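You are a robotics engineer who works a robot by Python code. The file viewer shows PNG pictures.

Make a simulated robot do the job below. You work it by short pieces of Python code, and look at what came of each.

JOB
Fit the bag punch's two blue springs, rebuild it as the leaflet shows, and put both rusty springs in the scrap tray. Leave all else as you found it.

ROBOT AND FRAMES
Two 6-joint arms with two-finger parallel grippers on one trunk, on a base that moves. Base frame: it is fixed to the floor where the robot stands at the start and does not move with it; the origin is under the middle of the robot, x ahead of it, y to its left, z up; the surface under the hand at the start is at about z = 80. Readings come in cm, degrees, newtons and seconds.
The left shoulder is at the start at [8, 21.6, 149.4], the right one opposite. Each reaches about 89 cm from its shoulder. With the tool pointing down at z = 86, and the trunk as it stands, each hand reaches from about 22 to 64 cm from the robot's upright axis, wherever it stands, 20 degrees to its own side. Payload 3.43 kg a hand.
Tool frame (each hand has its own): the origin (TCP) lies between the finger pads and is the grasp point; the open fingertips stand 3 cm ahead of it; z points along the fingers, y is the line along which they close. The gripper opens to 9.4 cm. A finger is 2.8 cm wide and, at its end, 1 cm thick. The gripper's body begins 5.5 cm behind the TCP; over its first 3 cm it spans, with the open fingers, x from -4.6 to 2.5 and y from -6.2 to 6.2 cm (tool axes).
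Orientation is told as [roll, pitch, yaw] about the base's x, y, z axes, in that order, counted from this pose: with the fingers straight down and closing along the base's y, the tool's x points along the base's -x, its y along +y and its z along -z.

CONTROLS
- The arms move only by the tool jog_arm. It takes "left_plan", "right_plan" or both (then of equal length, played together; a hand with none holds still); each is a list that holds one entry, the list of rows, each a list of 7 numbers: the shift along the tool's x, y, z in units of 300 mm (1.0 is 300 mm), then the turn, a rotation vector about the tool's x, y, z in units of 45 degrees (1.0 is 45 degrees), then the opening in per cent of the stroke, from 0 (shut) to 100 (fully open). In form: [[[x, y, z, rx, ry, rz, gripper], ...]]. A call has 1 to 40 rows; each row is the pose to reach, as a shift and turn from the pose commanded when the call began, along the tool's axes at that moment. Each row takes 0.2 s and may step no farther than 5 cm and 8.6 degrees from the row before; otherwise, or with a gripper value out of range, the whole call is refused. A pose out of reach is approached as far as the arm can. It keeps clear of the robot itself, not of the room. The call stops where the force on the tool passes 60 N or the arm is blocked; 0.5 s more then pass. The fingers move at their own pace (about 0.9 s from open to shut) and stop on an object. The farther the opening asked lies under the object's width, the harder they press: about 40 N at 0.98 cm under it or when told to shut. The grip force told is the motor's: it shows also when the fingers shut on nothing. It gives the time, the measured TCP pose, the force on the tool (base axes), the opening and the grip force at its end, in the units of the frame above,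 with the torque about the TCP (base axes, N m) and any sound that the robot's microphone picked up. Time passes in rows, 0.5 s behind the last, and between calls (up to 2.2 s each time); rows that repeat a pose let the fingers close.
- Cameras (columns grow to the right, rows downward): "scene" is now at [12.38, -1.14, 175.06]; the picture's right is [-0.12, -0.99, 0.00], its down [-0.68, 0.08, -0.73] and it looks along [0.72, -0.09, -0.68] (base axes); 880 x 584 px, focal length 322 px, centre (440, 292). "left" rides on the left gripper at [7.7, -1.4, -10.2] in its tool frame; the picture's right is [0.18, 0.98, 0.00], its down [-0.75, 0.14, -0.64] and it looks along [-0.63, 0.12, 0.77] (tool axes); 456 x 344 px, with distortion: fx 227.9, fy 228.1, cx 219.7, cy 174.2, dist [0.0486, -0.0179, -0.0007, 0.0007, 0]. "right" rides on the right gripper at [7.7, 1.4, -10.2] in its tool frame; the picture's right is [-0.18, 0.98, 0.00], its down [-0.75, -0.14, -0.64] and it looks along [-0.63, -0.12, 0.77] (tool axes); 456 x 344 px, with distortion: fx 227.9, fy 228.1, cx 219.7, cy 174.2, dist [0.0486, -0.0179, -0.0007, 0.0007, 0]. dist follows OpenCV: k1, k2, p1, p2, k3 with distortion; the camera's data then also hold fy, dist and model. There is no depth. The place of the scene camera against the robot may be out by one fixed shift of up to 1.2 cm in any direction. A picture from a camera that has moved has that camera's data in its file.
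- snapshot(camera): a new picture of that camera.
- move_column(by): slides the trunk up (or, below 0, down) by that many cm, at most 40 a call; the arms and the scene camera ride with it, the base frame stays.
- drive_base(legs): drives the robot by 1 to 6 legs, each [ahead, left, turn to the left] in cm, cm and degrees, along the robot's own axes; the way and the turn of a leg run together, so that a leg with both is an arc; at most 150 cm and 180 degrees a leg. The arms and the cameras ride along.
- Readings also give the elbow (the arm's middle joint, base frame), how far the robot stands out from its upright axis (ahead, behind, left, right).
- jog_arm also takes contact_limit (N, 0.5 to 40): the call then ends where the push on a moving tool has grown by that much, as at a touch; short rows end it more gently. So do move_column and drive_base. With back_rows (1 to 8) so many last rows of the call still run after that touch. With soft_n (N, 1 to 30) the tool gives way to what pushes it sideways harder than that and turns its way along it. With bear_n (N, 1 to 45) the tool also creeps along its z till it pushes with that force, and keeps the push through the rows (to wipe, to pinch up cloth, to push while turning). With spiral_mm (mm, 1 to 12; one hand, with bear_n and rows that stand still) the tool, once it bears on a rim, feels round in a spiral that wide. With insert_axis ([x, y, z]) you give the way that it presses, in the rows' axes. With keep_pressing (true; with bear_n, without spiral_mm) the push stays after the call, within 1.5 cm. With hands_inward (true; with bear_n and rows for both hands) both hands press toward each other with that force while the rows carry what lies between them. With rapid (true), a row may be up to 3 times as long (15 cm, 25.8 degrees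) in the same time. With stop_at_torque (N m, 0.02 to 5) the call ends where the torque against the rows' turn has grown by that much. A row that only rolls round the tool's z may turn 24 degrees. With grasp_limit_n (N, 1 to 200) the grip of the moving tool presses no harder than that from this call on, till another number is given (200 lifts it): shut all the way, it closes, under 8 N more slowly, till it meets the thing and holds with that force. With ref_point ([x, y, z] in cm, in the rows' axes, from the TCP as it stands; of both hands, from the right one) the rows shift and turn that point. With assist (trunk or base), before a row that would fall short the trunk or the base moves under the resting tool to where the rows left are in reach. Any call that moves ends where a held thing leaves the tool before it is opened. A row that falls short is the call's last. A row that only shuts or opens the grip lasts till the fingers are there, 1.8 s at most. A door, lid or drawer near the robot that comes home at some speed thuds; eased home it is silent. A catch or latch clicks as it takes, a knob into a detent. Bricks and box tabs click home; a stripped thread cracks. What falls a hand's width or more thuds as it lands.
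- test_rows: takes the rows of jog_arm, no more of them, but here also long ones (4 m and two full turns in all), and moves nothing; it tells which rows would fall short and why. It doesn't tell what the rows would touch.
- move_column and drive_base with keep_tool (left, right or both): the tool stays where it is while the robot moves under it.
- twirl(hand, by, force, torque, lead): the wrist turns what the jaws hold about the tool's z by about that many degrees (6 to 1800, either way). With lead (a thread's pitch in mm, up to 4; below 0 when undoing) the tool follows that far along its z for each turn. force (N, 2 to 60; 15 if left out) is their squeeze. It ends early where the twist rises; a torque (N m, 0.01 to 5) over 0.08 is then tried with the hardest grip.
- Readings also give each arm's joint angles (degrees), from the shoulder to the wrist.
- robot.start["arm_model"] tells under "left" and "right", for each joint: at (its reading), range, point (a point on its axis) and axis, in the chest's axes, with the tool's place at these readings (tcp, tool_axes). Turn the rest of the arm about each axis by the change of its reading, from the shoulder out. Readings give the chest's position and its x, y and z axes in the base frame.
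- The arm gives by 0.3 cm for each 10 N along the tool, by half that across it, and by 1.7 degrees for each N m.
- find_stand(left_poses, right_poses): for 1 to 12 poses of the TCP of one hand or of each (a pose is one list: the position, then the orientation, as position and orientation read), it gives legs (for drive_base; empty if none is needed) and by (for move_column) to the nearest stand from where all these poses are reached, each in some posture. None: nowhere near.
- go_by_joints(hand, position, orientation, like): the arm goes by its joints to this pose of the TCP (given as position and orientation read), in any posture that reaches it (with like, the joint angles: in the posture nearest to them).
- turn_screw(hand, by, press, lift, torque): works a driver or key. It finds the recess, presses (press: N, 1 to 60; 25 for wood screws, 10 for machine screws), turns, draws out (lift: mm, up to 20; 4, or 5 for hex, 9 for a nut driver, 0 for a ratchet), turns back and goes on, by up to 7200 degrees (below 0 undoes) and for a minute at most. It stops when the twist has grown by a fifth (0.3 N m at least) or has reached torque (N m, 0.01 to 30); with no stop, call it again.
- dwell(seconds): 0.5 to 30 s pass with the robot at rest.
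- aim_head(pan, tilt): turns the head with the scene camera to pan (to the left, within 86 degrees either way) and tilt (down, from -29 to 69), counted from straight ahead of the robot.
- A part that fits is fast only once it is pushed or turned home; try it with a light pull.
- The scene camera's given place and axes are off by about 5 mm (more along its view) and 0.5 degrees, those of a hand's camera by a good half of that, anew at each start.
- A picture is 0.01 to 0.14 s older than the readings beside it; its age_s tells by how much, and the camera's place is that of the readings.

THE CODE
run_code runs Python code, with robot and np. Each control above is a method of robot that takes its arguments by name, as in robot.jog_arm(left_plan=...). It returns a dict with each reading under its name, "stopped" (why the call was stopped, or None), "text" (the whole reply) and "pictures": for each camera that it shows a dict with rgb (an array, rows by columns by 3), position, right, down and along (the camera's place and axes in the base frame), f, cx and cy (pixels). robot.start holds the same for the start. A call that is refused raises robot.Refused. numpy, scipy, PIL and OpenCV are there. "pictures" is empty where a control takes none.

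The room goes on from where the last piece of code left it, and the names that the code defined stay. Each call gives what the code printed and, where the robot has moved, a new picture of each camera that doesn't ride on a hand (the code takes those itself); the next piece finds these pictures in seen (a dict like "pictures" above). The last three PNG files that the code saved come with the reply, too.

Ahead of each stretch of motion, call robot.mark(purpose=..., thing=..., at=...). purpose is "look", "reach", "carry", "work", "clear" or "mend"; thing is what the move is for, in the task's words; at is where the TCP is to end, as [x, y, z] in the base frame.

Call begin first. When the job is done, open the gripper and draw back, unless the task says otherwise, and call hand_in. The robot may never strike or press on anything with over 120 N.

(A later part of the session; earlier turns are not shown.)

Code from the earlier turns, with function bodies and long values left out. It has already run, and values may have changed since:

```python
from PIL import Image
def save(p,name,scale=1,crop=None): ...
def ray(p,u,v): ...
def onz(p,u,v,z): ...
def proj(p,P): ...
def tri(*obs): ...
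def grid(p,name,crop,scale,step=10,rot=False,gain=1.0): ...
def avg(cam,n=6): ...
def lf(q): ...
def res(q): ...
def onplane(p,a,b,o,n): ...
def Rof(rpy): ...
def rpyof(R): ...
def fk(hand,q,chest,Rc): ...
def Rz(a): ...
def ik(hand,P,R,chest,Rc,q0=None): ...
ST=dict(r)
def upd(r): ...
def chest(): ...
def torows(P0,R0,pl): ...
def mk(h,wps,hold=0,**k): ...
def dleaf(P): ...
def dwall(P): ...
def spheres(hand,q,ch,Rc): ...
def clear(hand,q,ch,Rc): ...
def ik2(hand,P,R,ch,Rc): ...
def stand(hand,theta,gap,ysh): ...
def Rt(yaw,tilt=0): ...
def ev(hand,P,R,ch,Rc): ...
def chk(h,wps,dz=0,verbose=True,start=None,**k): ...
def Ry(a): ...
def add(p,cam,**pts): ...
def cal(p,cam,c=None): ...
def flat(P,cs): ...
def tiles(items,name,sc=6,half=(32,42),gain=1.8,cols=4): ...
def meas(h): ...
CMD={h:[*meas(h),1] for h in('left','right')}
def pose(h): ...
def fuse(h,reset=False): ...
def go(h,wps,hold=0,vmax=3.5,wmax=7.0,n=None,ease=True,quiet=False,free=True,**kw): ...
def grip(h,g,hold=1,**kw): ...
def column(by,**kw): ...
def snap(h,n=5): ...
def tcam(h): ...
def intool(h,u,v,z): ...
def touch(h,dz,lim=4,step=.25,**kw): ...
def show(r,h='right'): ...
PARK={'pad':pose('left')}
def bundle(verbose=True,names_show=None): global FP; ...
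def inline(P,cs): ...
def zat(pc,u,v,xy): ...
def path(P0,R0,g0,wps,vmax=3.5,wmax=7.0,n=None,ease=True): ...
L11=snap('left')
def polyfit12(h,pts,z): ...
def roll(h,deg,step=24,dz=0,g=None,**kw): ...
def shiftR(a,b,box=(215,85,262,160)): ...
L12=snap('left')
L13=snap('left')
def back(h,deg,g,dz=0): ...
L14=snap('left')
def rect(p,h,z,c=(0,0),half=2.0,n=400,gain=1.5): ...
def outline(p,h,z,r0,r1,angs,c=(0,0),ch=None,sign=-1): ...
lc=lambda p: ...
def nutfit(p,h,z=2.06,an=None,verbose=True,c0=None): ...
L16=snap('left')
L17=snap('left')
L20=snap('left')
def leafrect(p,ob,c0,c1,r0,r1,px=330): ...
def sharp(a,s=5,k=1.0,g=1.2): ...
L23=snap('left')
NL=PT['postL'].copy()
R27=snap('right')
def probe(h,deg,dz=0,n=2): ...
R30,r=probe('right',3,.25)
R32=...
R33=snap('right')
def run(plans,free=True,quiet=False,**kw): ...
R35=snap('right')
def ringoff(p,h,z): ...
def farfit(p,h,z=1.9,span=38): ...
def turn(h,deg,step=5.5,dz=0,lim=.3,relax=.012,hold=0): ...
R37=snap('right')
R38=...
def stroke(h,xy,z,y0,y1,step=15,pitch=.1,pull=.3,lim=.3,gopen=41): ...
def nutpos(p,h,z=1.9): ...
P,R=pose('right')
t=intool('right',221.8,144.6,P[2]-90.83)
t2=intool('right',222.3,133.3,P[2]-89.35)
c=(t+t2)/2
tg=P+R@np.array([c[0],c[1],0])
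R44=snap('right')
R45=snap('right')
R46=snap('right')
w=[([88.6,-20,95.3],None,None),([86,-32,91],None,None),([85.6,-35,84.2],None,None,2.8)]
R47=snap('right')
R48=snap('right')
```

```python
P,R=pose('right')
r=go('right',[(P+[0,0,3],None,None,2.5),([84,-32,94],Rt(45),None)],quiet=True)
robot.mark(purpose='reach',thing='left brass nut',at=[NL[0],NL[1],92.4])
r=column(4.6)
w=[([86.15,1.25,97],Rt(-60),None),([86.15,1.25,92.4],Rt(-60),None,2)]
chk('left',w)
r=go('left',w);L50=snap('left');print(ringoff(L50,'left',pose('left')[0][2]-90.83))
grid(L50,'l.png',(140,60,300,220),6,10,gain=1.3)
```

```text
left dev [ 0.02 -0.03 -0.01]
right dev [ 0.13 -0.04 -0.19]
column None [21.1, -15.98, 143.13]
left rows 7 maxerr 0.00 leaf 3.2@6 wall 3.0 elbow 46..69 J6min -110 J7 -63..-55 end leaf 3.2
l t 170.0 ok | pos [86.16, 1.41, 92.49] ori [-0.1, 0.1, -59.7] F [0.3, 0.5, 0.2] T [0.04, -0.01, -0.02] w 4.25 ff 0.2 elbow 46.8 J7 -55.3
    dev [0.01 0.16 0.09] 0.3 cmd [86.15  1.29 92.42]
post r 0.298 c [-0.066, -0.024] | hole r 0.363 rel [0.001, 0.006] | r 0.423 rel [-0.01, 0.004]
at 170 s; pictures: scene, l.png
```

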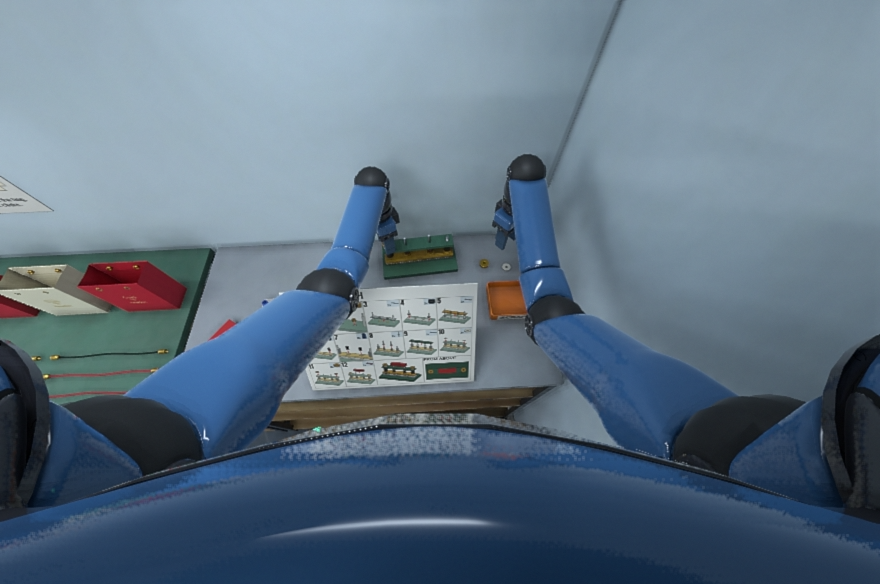

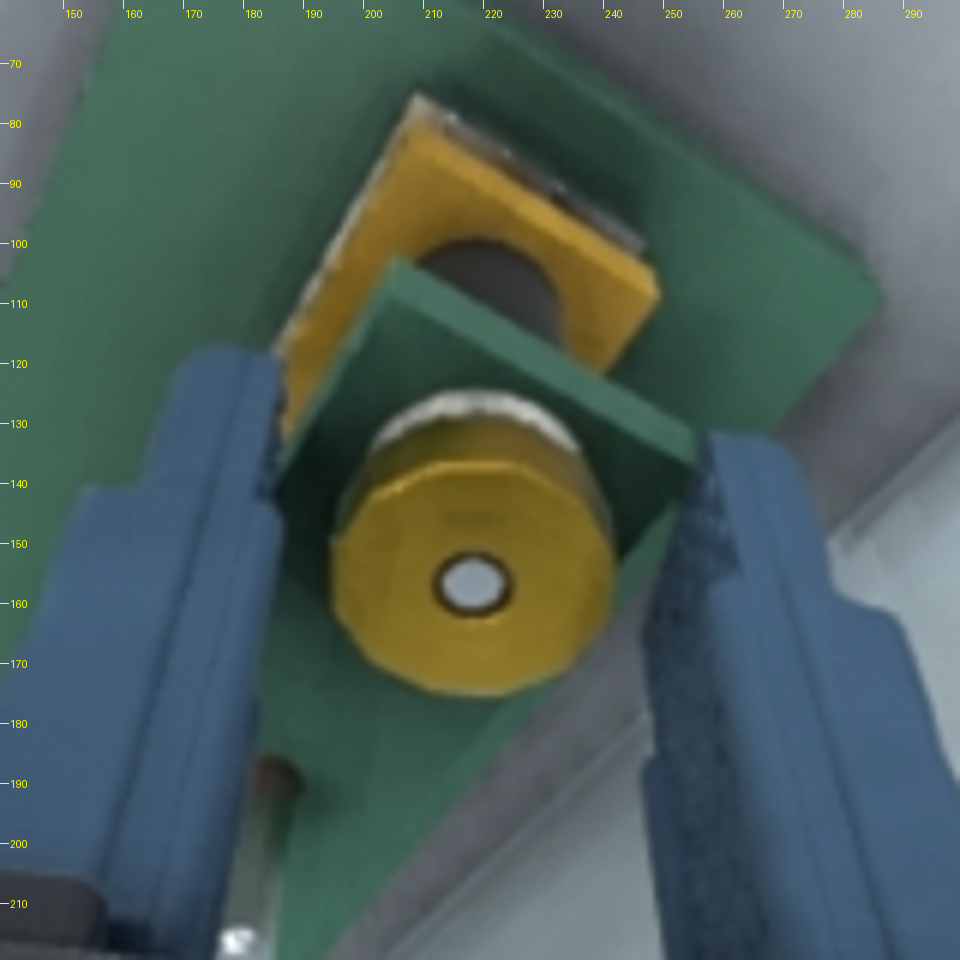

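```python
robot.mark(purpose='work',thing='left brass nut, undo',at=[NL[0],NL[1],92.4])
r=grip('left',0,hold=0,grasp_limit_n=200)
def probe(h,deg,dz=0,n=2,hold=1):
    rows=[[0,0,-dz*(i+1)/n/30,0,0,-deg*(i+1)/n/45,0.] for i in range(n)]
    r=run({h:rows+[rows[-1]]*hold},free=False);p=snap(h);return p,r
LS=[snap('left')]
for i in range(3):
    p,r=probe('left',3);LS.append(p)
Image.fromarray(np.hstack([rect(p,'left',1.6,half=2.2,n=400,gain=1.7) for p in LS])).save('l.png')
```

```text
l t 171.0 ok | pos [86.14, 1.4, 92.46] ori [-0.2, 0.1, -59.7] F [-3.0, -0.9, 0.2] T [0.03, -0.19, -0.01] w 2.7 ff 40.1 elbow 46.6 J7 -55.3
    dev [-0.01  0.11  0.04] 0.3 cmd [86.15  1.29 92.42]
l t 171.7 ok | pos [86.15, 1.37, 92.46] ori [-0.3, 0.1, -58.1] F [-1.0, -0.2, 0.2] T [0.05, 0.02, -0.54] w 2.7 ff 39.7 elbow 46.5 J7 -53.7
    dev [-0.    0.08  0.04] 1.2 cmd [86.15  1.29 92.42]
l t 172.4 ok | pos [86.16, 1.36, 92.46] ori [-0.2, 0.1, -55.3] F [-0.9, -1.4, 1.4] T [-0.1, 0.01, -0.74] w 2.71 ff 40.5 elbow 46.5 J7 -50.9
    dev [0.01 0.07 0.04] 1.4 cmd [86.15  1.29 92.42]
l t 173.1 ok | pos [86.14, 1.37, 92.45] ori [-0.2, 0.2, -52.1] F [-0.8, 0.7, 2.2] T [0.07, 0.01, -0.6] w 2.75 ff 39.7 elbow 46.3 J7 -47.7
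    dev [-0.01  0.08  0.03] 1.2 cmd [86.15  1.29 92.42]
at 173 s; pictures: scene, l.png
```

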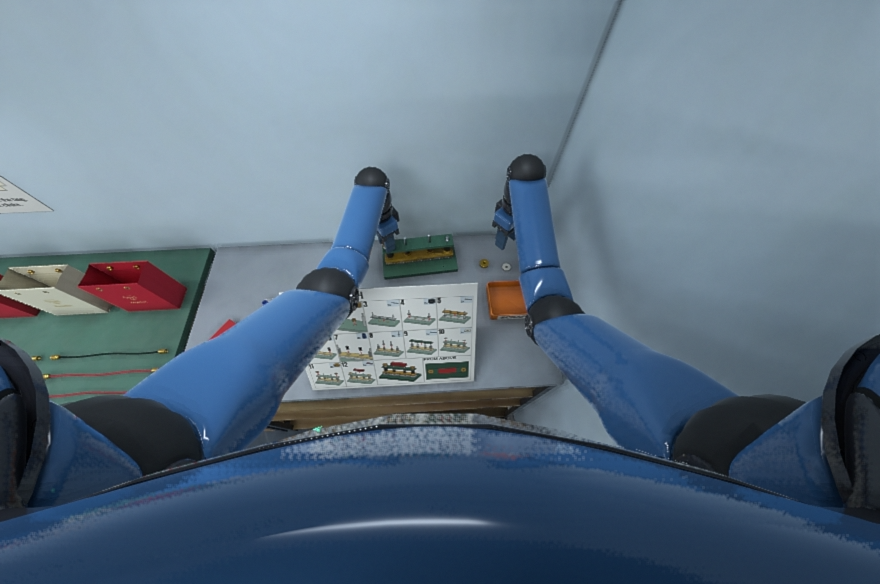

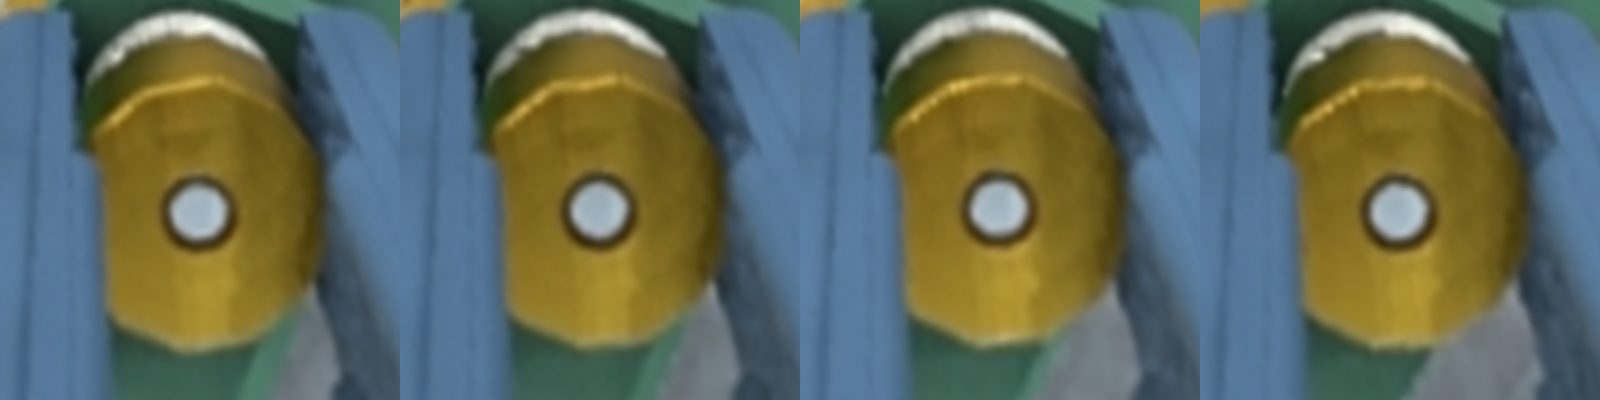

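```python
rows=[[0,0,0,0,0,5/45,0.],[0,0,0,0,0,9.3/45,0.],[0,0,-.4/30,0,0,9.3/45,0.],[0,0,-.78/30,0,0,9.3/45,0.],[0,0,-.78/30,0,0,9.3/45,0.]]
r=run({'left':rows},free=False);LS=[snap('left')]
for i in range(2):
    p,r=probe('left',2.6,.04);LS.append(p)
Image.fromarray(np.hstack([rect(p,'left',1.6,half=2.2,n=450,gain=1.7) for p in LS])).save('l.png')
```

```text
l t 174.2 ok | pos [86.17, 1.37, 92.45] ori [-0.4, 0.3, -59.4] F [-0.6, -1.4, -14.5] T [0.0, -0.07, 0.55] w 2.7 ff 40.3 elbow 47.7 J7 -54.9
    dev [ 0.02  0.08 -0.75] 0.9 cmd [86.15  1.29 93.2 ]
l t 175.2 ok | pos [86.16, 1.37, 92.48] ori [-0.2, 0.0, -58.0] F [-2.0, -1.6, -17.8] T [0.04, -0.03, -0.15] w 2.69 ff 40.1 elbow 47.8 J7 -53.5
    dev [ 0.01  0.08 -0.76] 0.4 cmd [86.15  1.29 93.24]
l t 175.9 ok | pos [86.15, 1.37, 92.52] ori [-0.2, 0.2, -55.9] F [-2.8, -2.8, -16.6] T [0.01, 0.07, -0.56] w 2.68 ff 40.7 elbow 48.0 J7 -51.6
    dev [-0.    0.08 -0.76] 0.9 cmd [86.15  1.29 93.28]
at 176 s; pictures: scene, l.png
```

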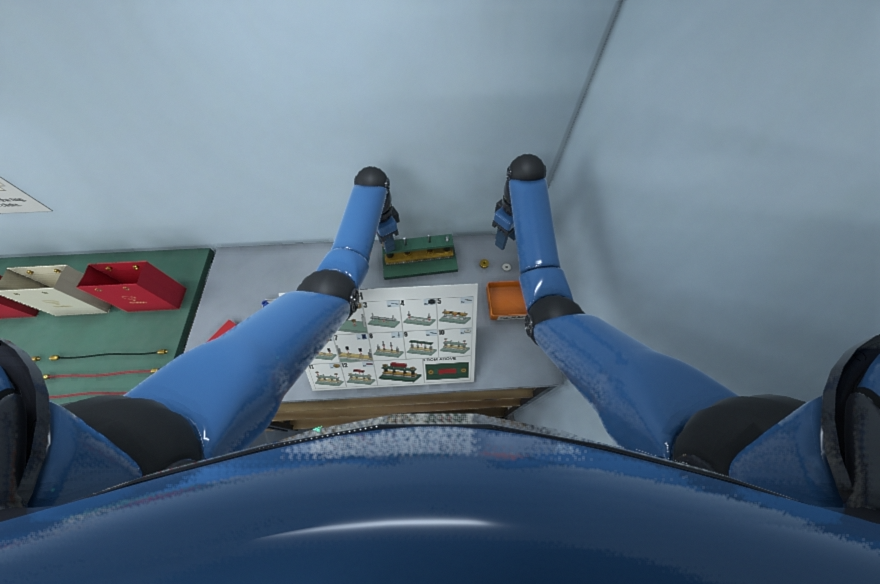

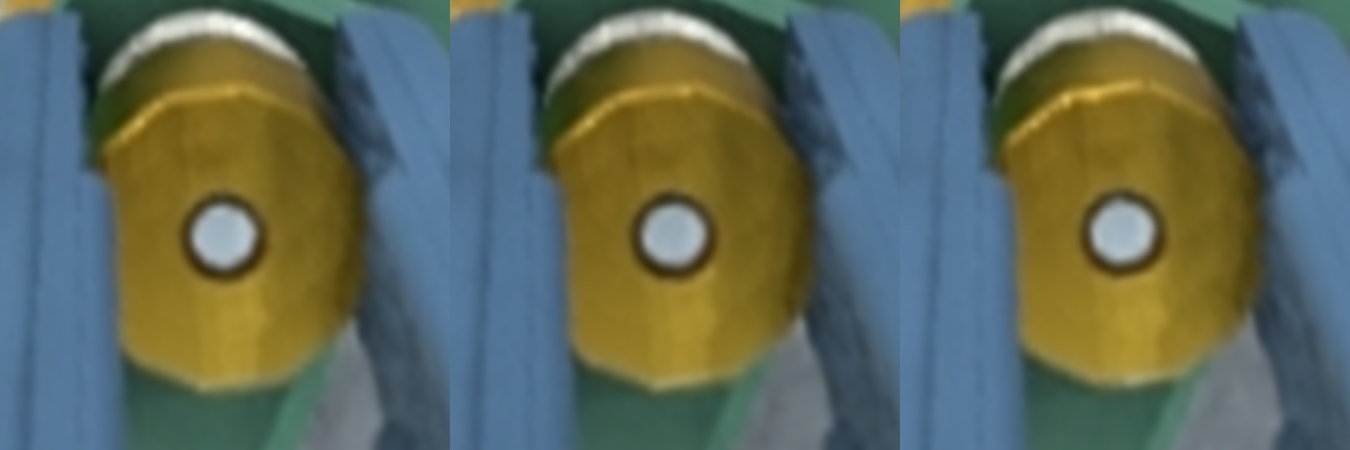

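```python
import inspect
p=snap('left');Image.fromarray(p['rgb']).resize((1368,1032),Image.BICUBIC).save('a.png')
s=avg('scene',10);Image.fromarray(s['rgb']).save('b.png')
print({k:v for k,v in ST.items() if k not in('pictures','text')})
print(CMD)
```

```text
{'stopped': None, 'time_s': 175.9, 'left_position': [86.15, 1.37, 92.52], 'left_orientation': [-0.2, 0.2, -55.9], 'left_ft_force': [-2.8, -2.8, -16.6], 'left_torque': [0.01, 0.07, -0.56], 'left_grip_width': 2.68, 'left_finger_force': 40.7, 'left_joint angles': [-6.3, 40.2, 0.0, 48.0, 0.0, -88.3, -51.6], 'left_elbow': [54.62, 3.58, 117.78], 'right_position': [84.17, -32.06, 98.28], 'right_orientation': [0.1, -0.1, 45.0], 'right_ft_force': [0.6, -0.1, 0.3], 'right_torque': [-0.03, 0.0, -0.03], 'right_grip_width': 3.58, 'right_finger_force': 0.1, 'right_joint angles': [-3.8, 32.8, 0.0, 71.4, 0.2, -104.2, -39.4], 'right_elbow': [52.5, -35.28, 114.6], 'trunk travel left (down, up)': [-76.4, 7.6], 'robot x, y, heading': [21.12, -16.04, 2.0], 'stands out': [71.0, 37.8, 37.2, 37.1], 'chest position': [21.38, -15.99, 143.22], 'chest axes': [[0.9995, 0.0322, -0.0022], [-0.0322, 0.9995, -0.0002], [0.0021, 0.0003, 1.0]], 'head pan, tilt': [0.1, 62.0], "left joints allow a turn about the tool's z of": [120.0, -220.0], "right joints allow a turn about the tool's z of": [210.0, -130.0], 'left_mean force': [-0.57, -0.46, 0.05], 'right_mean force': [-0.09, -0.16, -0.02], 'stopped in row 10 (left hand)': "the force on the tool changed by as much as was asked; the commanded pose now lies on the row's line, as far along as the tool got", 'stopped in row 4 (left hand)': 'the torque grew by the amount asked; the commanded pose is now the measured one', 'stopped in row 5 (left hand)': "the force on the tool changed by as much as was asked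; the commanded pose now lies on the row's line, as far along as the tool got", 'stopped in row 3 (left hand)': 'the torque grew by the amount asked; the commanded pose is now the measured one', 'stopped in row 7 (right hand)': "the force on the tool changed by as much as was asked; the commanded pose now lies on the row's line, as far along as the tool got", 'stopped in row 4 (right hand)': 'the held thing left the tool; the commanded pose is now the measured one', 'stopped in row 10 (right hand)': 'the torque grew by the amount asked; the commanded pose is now the measured one', 'stopped in row 8 (right hand)': "the force on the tool changed by as much as was asked; the commanded pose now lies on the row's line, as far along as the tool got", 'stopped in row 5 (right hand)': "the force on the tool changed by as much as was asked; the commanded pose now lies on the row's line, as far along as the tool got", 'stopped in row 11 (right hand)': "the force on the tool changed by as much as was asked; the commanded pose now lies on the row's line, as far along as the tool got"}
{'left': [array([86.15,  1.29, 93.28]), array([[-0.57,  0.82, -0.  ],
       [ 0.82,  0.57,  0.  ],
       [ 0.  , -0.  , -1.  ]]), 4], 'right': [array([ 84.05, -31.96,  98.48]), array([[-0.71, -0.71, -0.  ],
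       [-0.71,  0.71,  0.  ],
       [-0.  ,  0.  , -1.  ]]), 3]}
at 176 s; pictures: a.png, b.png
```

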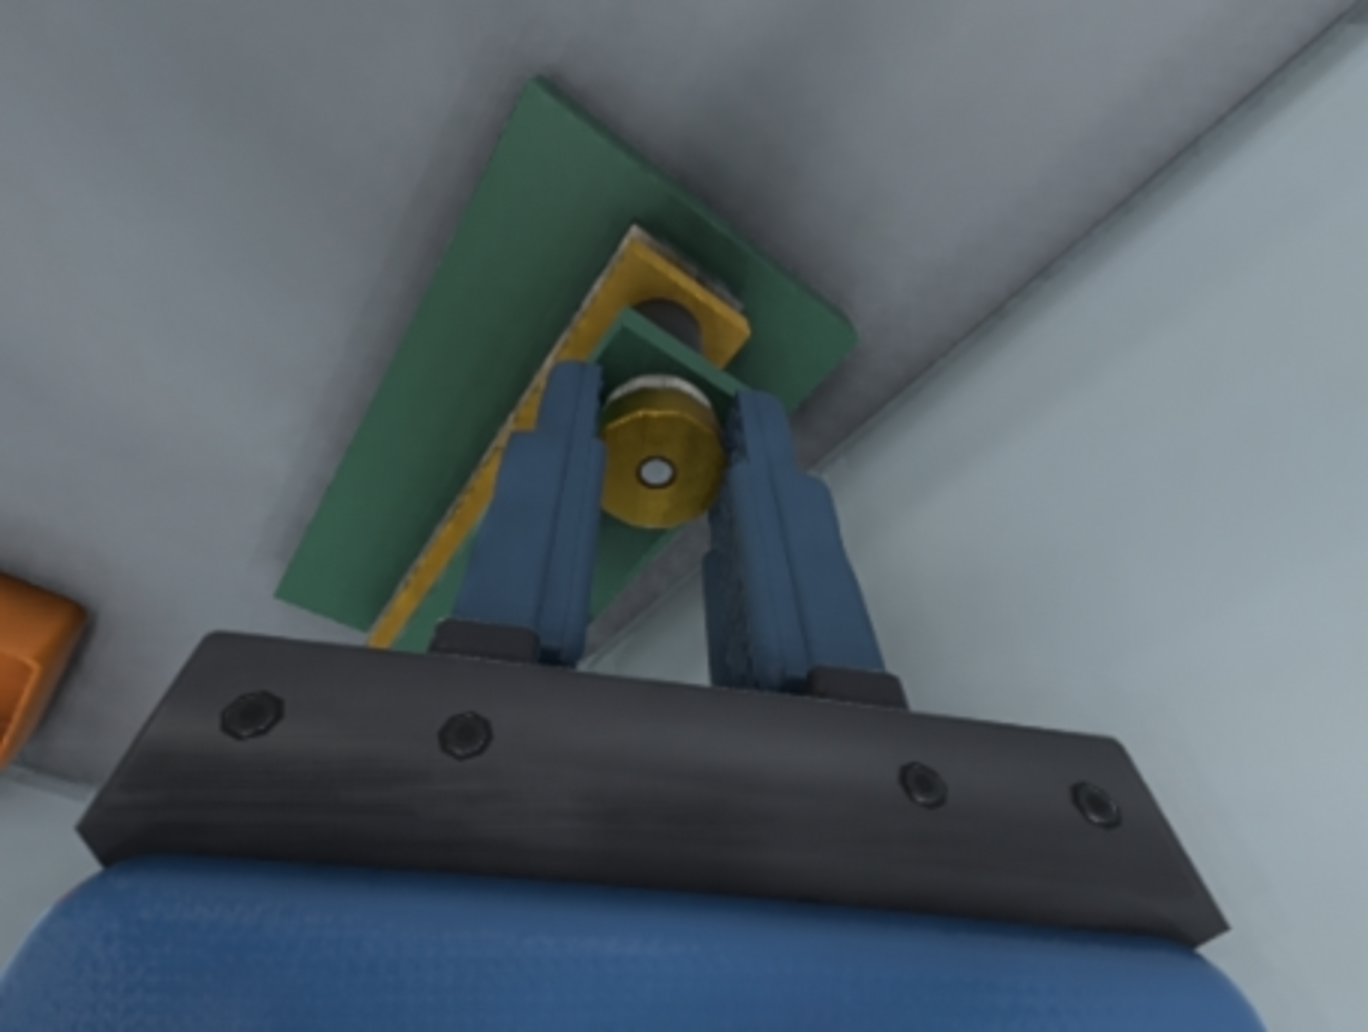

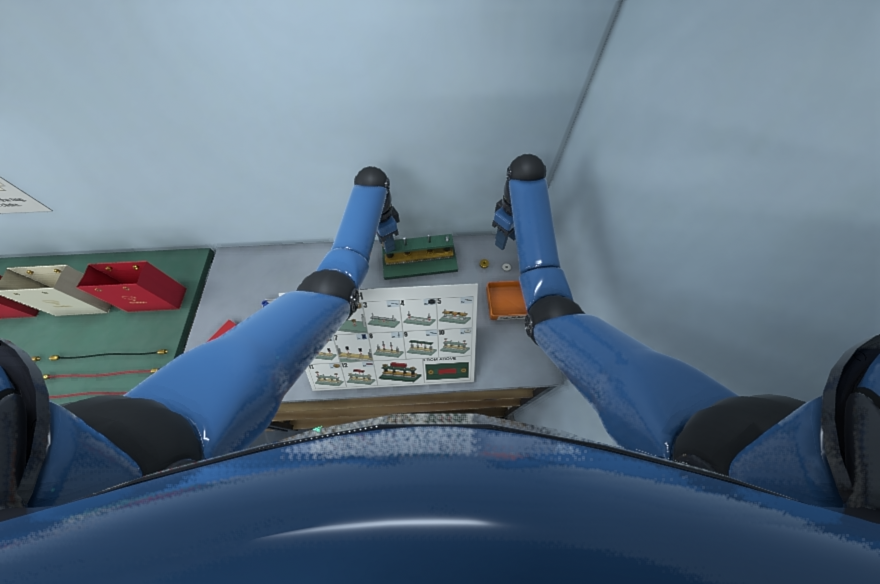

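```python
for k,v in list(globals().items()):
    if isinstance(v,dict) and 'rgb' in v and 'tcp' in v:
        print(k,v['tcp'].round(2),np.round(rpyof(v['R']),1),end=' | ')
print()
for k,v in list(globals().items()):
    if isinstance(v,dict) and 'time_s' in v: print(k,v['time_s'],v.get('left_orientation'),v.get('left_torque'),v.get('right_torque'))
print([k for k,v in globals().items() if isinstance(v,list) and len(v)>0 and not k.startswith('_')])
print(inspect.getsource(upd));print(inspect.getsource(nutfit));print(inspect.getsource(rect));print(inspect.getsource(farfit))
```

```text
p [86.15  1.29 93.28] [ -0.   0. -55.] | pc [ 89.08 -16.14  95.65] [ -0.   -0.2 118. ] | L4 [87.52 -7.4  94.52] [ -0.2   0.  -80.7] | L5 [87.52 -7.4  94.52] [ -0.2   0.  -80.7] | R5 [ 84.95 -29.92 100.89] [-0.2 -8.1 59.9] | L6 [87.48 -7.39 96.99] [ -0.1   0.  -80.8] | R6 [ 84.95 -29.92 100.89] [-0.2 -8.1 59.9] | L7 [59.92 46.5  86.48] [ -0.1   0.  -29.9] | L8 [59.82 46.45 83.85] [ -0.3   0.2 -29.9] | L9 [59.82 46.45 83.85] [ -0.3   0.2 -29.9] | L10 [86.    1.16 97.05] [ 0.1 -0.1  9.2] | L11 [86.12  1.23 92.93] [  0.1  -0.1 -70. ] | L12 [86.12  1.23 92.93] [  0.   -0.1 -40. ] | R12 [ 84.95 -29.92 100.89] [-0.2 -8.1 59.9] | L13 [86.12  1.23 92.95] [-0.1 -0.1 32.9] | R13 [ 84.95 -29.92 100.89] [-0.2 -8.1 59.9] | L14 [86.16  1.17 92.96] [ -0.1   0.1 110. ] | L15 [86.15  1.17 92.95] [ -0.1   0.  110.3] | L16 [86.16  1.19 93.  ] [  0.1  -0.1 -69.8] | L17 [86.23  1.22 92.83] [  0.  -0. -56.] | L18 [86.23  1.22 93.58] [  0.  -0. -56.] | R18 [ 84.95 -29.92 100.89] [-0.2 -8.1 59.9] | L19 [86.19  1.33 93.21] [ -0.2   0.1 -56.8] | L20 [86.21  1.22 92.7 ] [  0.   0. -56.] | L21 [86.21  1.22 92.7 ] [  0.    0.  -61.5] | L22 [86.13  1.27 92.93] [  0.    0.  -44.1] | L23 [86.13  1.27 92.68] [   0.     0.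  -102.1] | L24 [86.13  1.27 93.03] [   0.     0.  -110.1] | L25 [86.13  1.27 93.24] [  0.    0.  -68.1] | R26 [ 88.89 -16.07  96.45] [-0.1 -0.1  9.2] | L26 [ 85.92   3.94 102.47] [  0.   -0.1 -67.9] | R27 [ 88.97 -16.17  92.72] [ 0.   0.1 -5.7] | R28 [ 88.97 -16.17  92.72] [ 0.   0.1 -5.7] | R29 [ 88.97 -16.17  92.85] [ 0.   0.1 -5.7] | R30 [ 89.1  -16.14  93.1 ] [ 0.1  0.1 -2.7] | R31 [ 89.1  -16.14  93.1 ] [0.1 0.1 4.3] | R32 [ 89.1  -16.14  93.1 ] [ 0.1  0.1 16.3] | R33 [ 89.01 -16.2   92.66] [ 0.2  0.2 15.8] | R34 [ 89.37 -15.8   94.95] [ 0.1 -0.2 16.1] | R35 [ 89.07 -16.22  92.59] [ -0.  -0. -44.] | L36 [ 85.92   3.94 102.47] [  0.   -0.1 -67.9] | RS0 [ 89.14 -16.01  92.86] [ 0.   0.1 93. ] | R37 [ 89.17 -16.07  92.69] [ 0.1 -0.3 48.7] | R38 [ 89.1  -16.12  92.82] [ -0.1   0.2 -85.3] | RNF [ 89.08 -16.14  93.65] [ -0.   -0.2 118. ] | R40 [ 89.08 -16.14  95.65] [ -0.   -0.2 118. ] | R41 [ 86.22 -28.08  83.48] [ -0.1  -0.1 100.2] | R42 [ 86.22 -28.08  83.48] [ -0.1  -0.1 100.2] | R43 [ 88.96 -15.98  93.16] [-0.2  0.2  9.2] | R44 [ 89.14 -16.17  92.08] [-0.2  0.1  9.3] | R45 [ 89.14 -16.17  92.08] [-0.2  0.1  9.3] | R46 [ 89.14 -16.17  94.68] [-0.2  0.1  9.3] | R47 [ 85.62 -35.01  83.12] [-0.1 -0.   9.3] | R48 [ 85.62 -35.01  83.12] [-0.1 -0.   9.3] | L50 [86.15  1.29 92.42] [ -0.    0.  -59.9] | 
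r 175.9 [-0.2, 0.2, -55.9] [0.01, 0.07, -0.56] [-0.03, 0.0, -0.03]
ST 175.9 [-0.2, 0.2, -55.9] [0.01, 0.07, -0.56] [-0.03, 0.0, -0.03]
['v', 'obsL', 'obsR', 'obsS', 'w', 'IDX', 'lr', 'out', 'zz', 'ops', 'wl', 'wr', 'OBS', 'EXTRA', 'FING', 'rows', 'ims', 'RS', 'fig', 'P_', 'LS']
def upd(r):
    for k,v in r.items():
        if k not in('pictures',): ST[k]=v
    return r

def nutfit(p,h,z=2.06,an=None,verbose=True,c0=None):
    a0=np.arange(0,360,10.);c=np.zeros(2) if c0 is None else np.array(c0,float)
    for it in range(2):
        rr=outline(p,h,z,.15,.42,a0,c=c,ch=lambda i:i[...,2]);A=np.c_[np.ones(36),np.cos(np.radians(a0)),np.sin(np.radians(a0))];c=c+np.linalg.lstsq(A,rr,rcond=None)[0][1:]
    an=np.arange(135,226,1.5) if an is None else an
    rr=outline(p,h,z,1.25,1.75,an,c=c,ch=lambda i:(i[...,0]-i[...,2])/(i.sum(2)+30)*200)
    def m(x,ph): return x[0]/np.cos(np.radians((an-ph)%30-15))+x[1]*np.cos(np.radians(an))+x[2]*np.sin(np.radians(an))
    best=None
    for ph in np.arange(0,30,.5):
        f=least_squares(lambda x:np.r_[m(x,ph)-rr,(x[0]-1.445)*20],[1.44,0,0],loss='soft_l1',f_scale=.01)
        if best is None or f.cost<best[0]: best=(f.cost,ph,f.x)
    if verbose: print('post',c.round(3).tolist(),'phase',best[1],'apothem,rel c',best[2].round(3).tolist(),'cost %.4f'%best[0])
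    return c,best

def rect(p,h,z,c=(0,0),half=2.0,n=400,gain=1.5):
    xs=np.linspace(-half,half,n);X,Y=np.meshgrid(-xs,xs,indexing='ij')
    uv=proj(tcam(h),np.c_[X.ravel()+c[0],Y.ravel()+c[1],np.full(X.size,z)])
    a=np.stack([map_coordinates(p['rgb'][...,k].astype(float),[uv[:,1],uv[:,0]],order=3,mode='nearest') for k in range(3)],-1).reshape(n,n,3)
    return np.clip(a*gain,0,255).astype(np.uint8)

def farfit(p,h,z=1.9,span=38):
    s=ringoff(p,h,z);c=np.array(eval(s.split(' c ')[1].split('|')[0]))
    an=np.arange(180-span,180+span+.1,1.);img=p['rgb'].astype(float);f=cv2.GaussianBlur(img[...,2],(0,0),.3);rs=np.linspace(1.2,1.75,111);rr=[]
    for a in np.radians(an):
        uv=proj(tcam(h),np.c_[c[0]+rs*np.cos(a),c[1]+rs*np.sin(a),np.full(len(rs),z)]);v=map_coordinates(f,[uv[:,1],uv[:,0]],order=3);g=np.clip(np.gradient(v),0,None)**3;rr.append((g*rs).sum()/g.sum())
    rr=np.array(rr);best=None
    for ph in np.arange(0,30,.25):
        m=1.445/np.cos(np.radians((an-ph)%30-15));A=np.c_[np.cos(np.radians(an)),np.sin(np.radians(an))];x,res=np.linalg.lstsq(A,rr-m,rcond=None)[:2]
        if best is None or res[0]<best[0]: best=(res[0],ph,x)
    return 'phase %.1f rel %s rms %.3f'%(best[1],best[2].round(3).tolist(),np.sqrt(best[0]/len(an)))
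at 176 s; pictures: none, as the robot has not moved
```

```python
print([ (q['tcp'].round(2).tolist(),round(rpyof(q['R'])[2],1),round(rpyof(q['meas'][1])[2],1)) if isinstance(q,dict) else type(q) for q in LS])
items=[(q,(218,145)) for q in [L11,L12,L13,L14,L16,L17,L20,L23,L50,p]]
tiles(items,'a.png',sc=4,half=(40,42),gain=1.7,cols=5)
items=[(q,(226,145)) for q in [R27,R30,R32,R33,R35,R37,R38]]
tiles(items,'b.png',sc=4,half=(40,42),gain=1.7,cols=5)
```

```text
[([86.15, 1.29, 93.2], np.float64(-60.2), np.float64(-59.4)), ([86.15, 1.29, 93.24], np.float64(-57.6), np.float64(-58.0)), ([86.15, 1.29, 93.28], np.float64(-55.0), np.float64(-55.9))]
at 176 s; pictures: a.png, b.png
```

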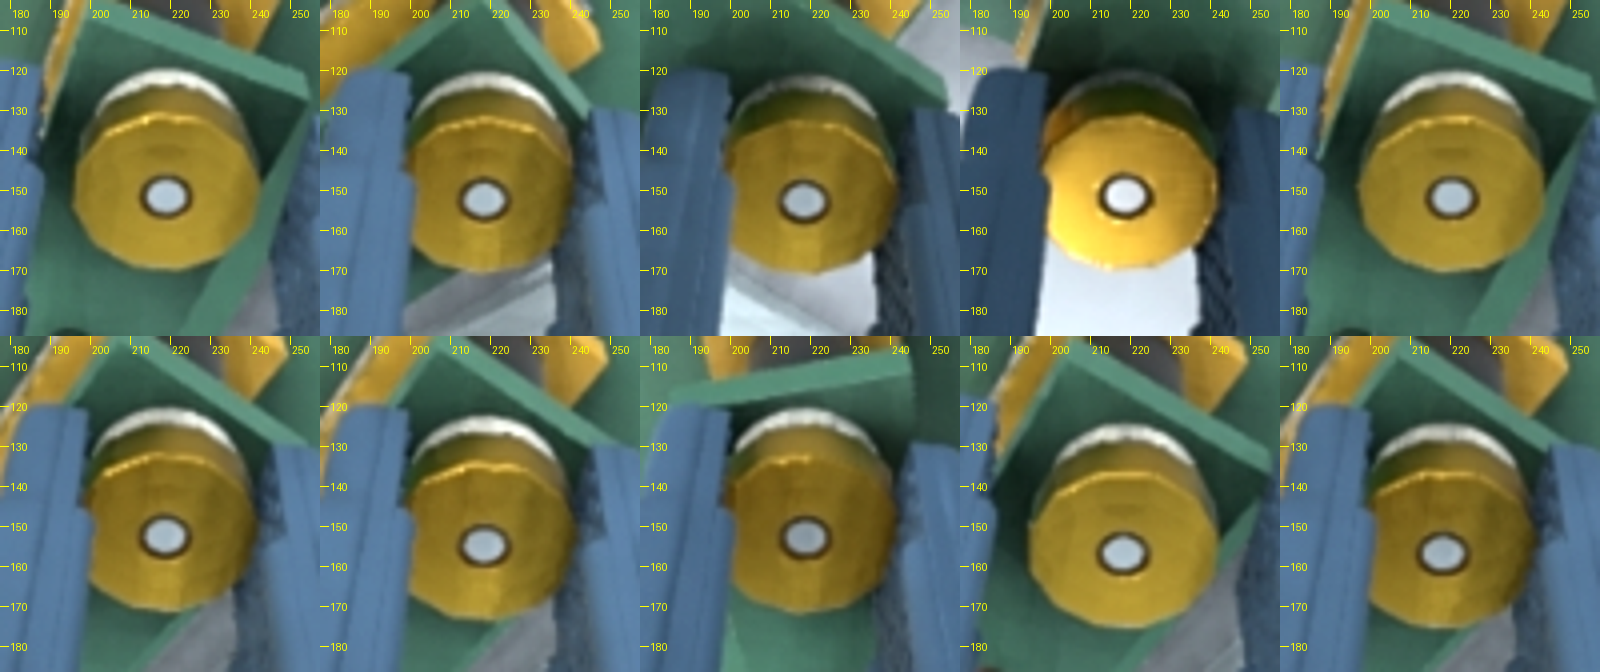

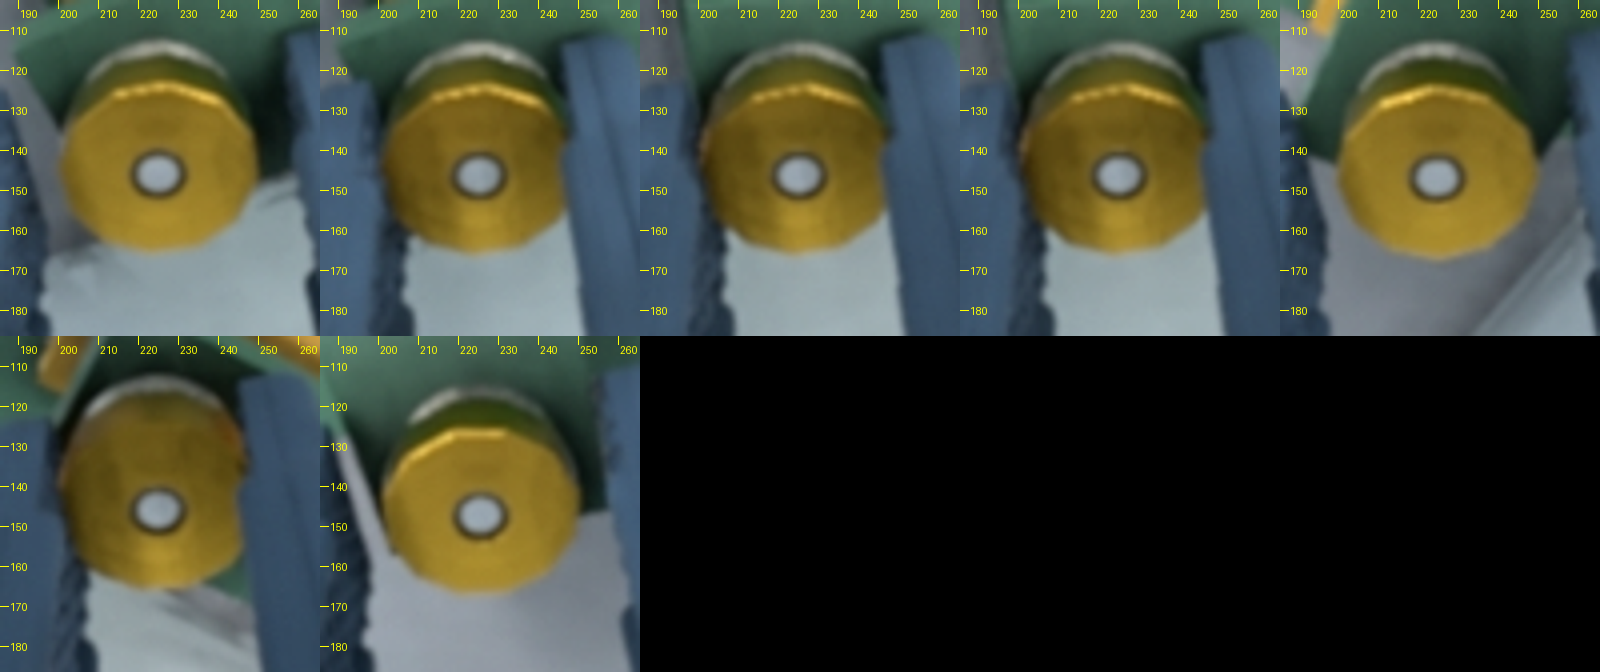

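```python
robot.mark(purpose='mend',thing='left brass nut (stuck): press the top plate down beside it',at=[86.15,1.29,92.05])
r=go('left',[([86.15,1.29,92.5],Rt(-60),0)],n=2,ease=False,free=False)
r=grip('left',33,hold=0)
r=touch('left',-1.0,lim=4,step=.2,free=False)
r=grip('left',0,hold=0)
p=snap('left');print(farfit(p,'left'));L51=p
tiles([(L50,(218,150)),(p,(218,150))],'a.png',sc=6,half=(50,50))
```

```text
l t 176.7 ok | pos [86.18, 1.38, 92.54] ori [0.1, 0.0, -59.0] F [-6.8, -0.9, 0.0] T [0.04, 0.13, 0.53] w 2.68 ff 39.7 elbow 46.8 J7 -54.5
    dev [0.03 0.09 0.04] 1.0 cmd [86.15  1.29 92.5 ]
l t 178.2 ok | pos [86.26, 1.23, 92.67] ori [0.1, 0.0, -59.0] F [0.1, 0.0, 0.5] T [0.01, 0.02, -0.02] w 3.1 ff 0.1 elbow 47.0 J7 -54.5
    dev [ 0.11 -0.06  0.17] 1.0 cmd [86.15  1.29 92.5 ]
l t 179.5 STOP | pos [86.17, 1.13, 92.19] ori [0.0, 0.0, -59.9] F [-0.8, 0.5, 1.1] T [-0.02, 0.01, -0.03] w 3.1 ff 0.0 elbow 45.9 J7 -55.5
   >> ["stopped in row 4 (left hand): the force on the tool changed by as much as was asked; the commanded pose now lies on the row's line, as far along as the tool got"]
    dev [ 0.02 -0.16  0.  ] 0.1 cmd [86.15  1.29 92.19]
l t 180.3 ok | pos [86.17, 1.12, 92.21] ori [0.0, -0.2, -59.9] F [0.2, 0.3, 2.3] T [-0.07, -0.1, 0.08] w 2.7 ff 39.7 elbow 45.9 J7 -55.4
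    dev [ 0.02 -0.17  0.02] 0.2 cmd [86.15  1.29 92.19]
phase 7.0 rel [-0.026, 0.028] rms 0.059
at 180 s; pictures: scene, a.png
```

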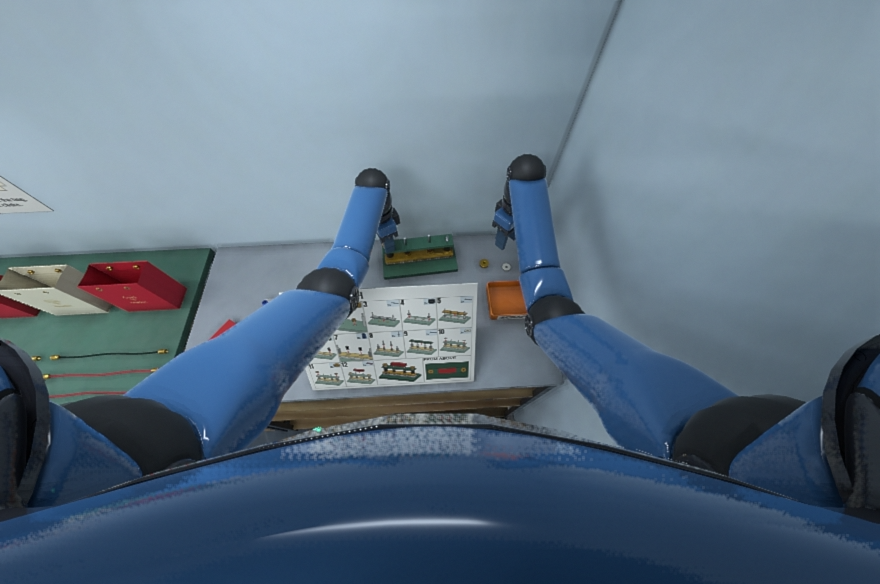

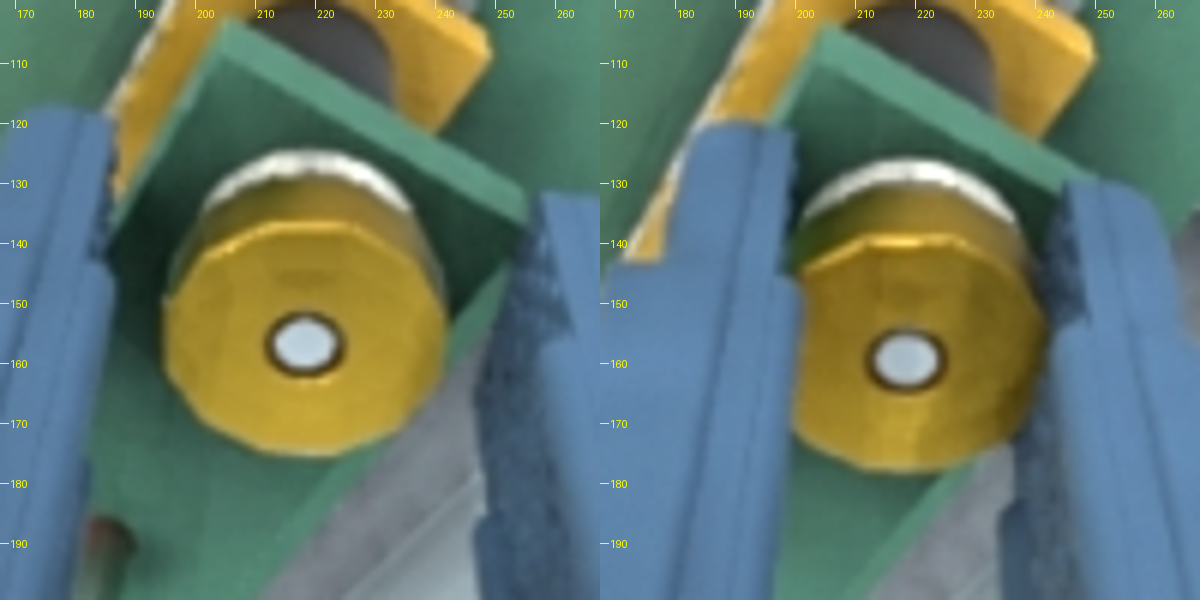

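```python
robot.mark(purpose='mend',thing='left brass nut (stuck): undo it while pressing the top plate',at=[86.15,1.29,92.05])
rows=[[0,0,0,0,0,0,0.]]*5+[[0,0,0,0,0,-3.*(i+1)/45,0.] for i in range(4)]
r=run({'left':rows},free=False,bear_n=45,keep_pressing=True)
p=snap('left');L52=p
tiles([(L51,(218,150)),(p,(218,150))],'a.png',sc=6,half=(50,50))
```

```text
l t 182.5 ok | pos [86.14, 1.15, 92.19] ori [-0.1, 0.0, -50.3] F [-11.8, 4.7, 44.0] T [-0.16, 0.6, -1.31] w 2.68 ff 39.9 elbow 40.7 J7 -46.1
    dev [-0.01 -0.14  0.  ] 2.3 cmd [86.14  1.15 92.19]
at 182 s; pictures: scene, a.png
```

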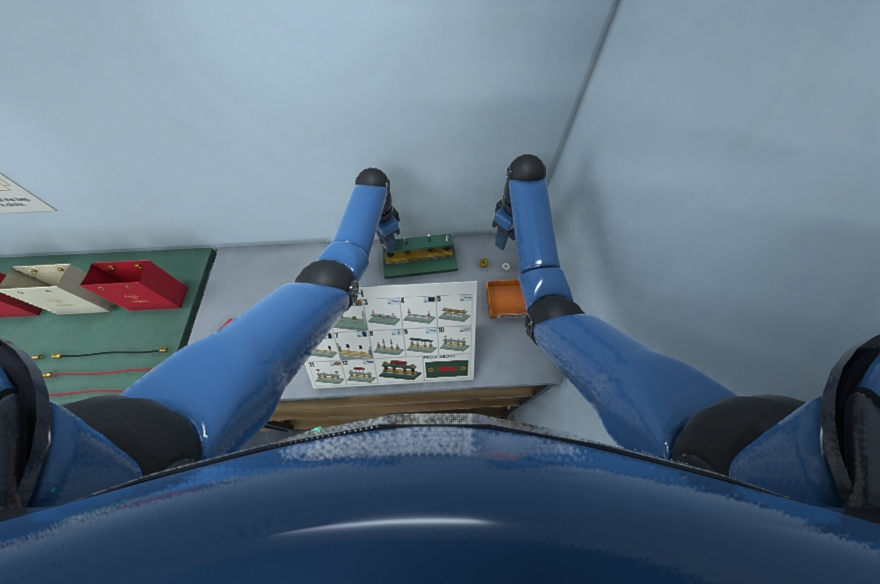

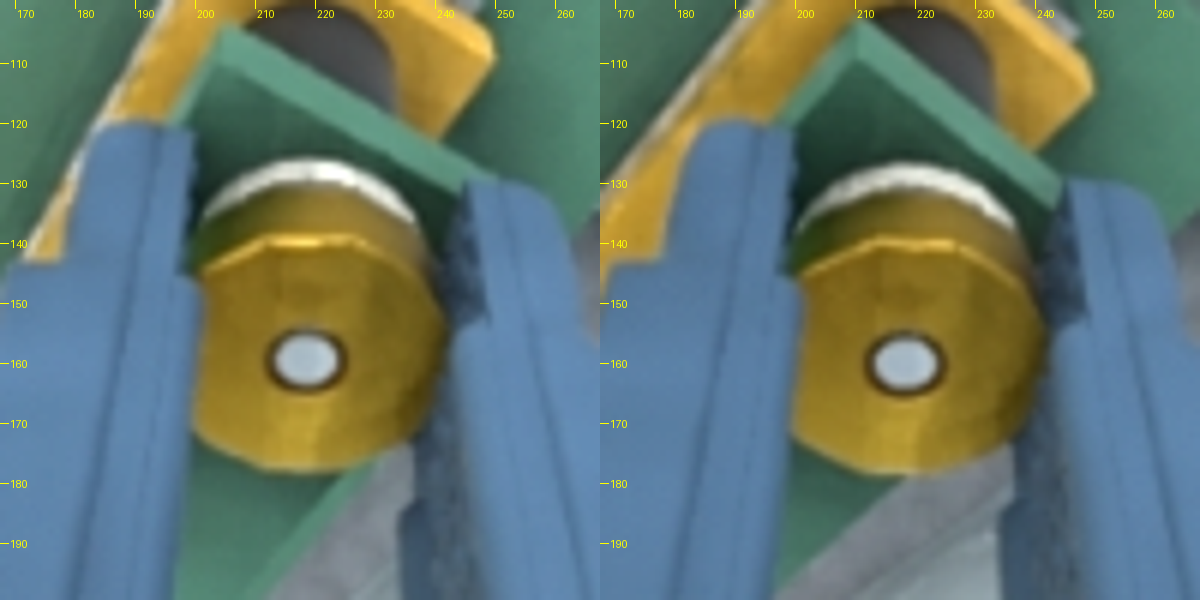

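```python
print(ST['chest position'])
rows=[[0,0,0,0,0,-5.*(i+1)/45,0.] for i in range(4)]
r=run({'left':rows},free=False,bear_n=45)
p=snap('left');L53=p
print(ST['chest position'])
tiles([(L52,(218,150)),(p,(218,150))],'a.png',sc=6,half=(50,50))
```

```text
[20.29, -16.02, 143.31]
l t 183.7 ok | pos [86.12, 1.13, 92.19] ori [0.0, -0.1, -30.1] F [-10.6, 4.1, 46.0] T [-0.01, 0.46, -0.94] w 2.68 ff 39.8 elbow 41.4 J7 -25.8
    dev [-0.02 -0.02  0.  ] 0.3 cmd [86.12  1.13 92.19]
[20.34, -16.02, 143.31]
at 184 s; pictures: scene, a.png
```

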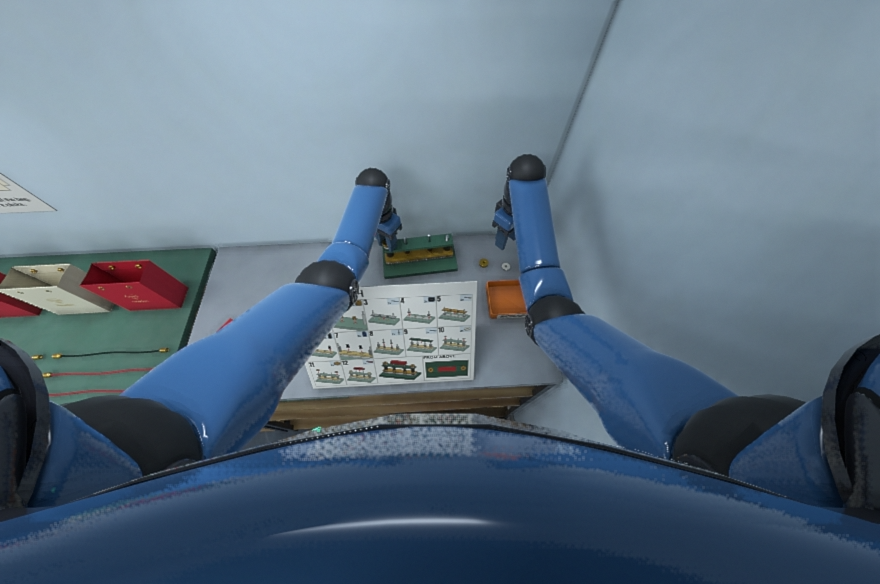

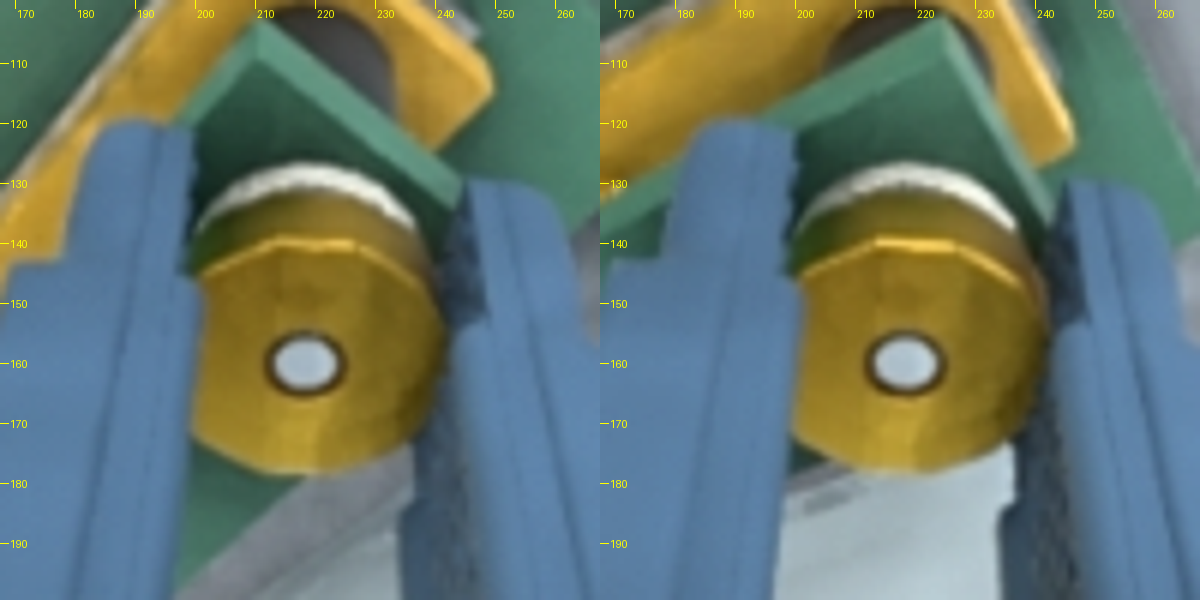

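```python
robot.mark(purpose='work',thing='left brass nut: unscrew',at=[86.15,1.2,92.25])
r=run({'left':[[0,0,0,0,0,-4.*(i+1)/45,0.] for i in range(3)]},free=False,stop_at_torque=.6)
print(ST['chest position'])
p=snap('left');L54=p
tiles([(L53,(218,150)),(p,(218,150))],'a.png',sc=6,half=(50,50))
```

```text
l t 184.6 ok | pos [86.14, 1.1, 92.2] ori [-0.1, -0.2, -17.8] F [-8.0, 3.6, 42.6] T [-0.1, 0.83, -0.93] w 2.7 ff 40.0 elbow 41.5 J7 -13.4
    dev [ 0.02 -0.03  0.01] 0.3 cmd [86.12  1.13 92.19]
[20.23, -16.23, 143.23]
at 185 s; pictures: scene, a.png
```

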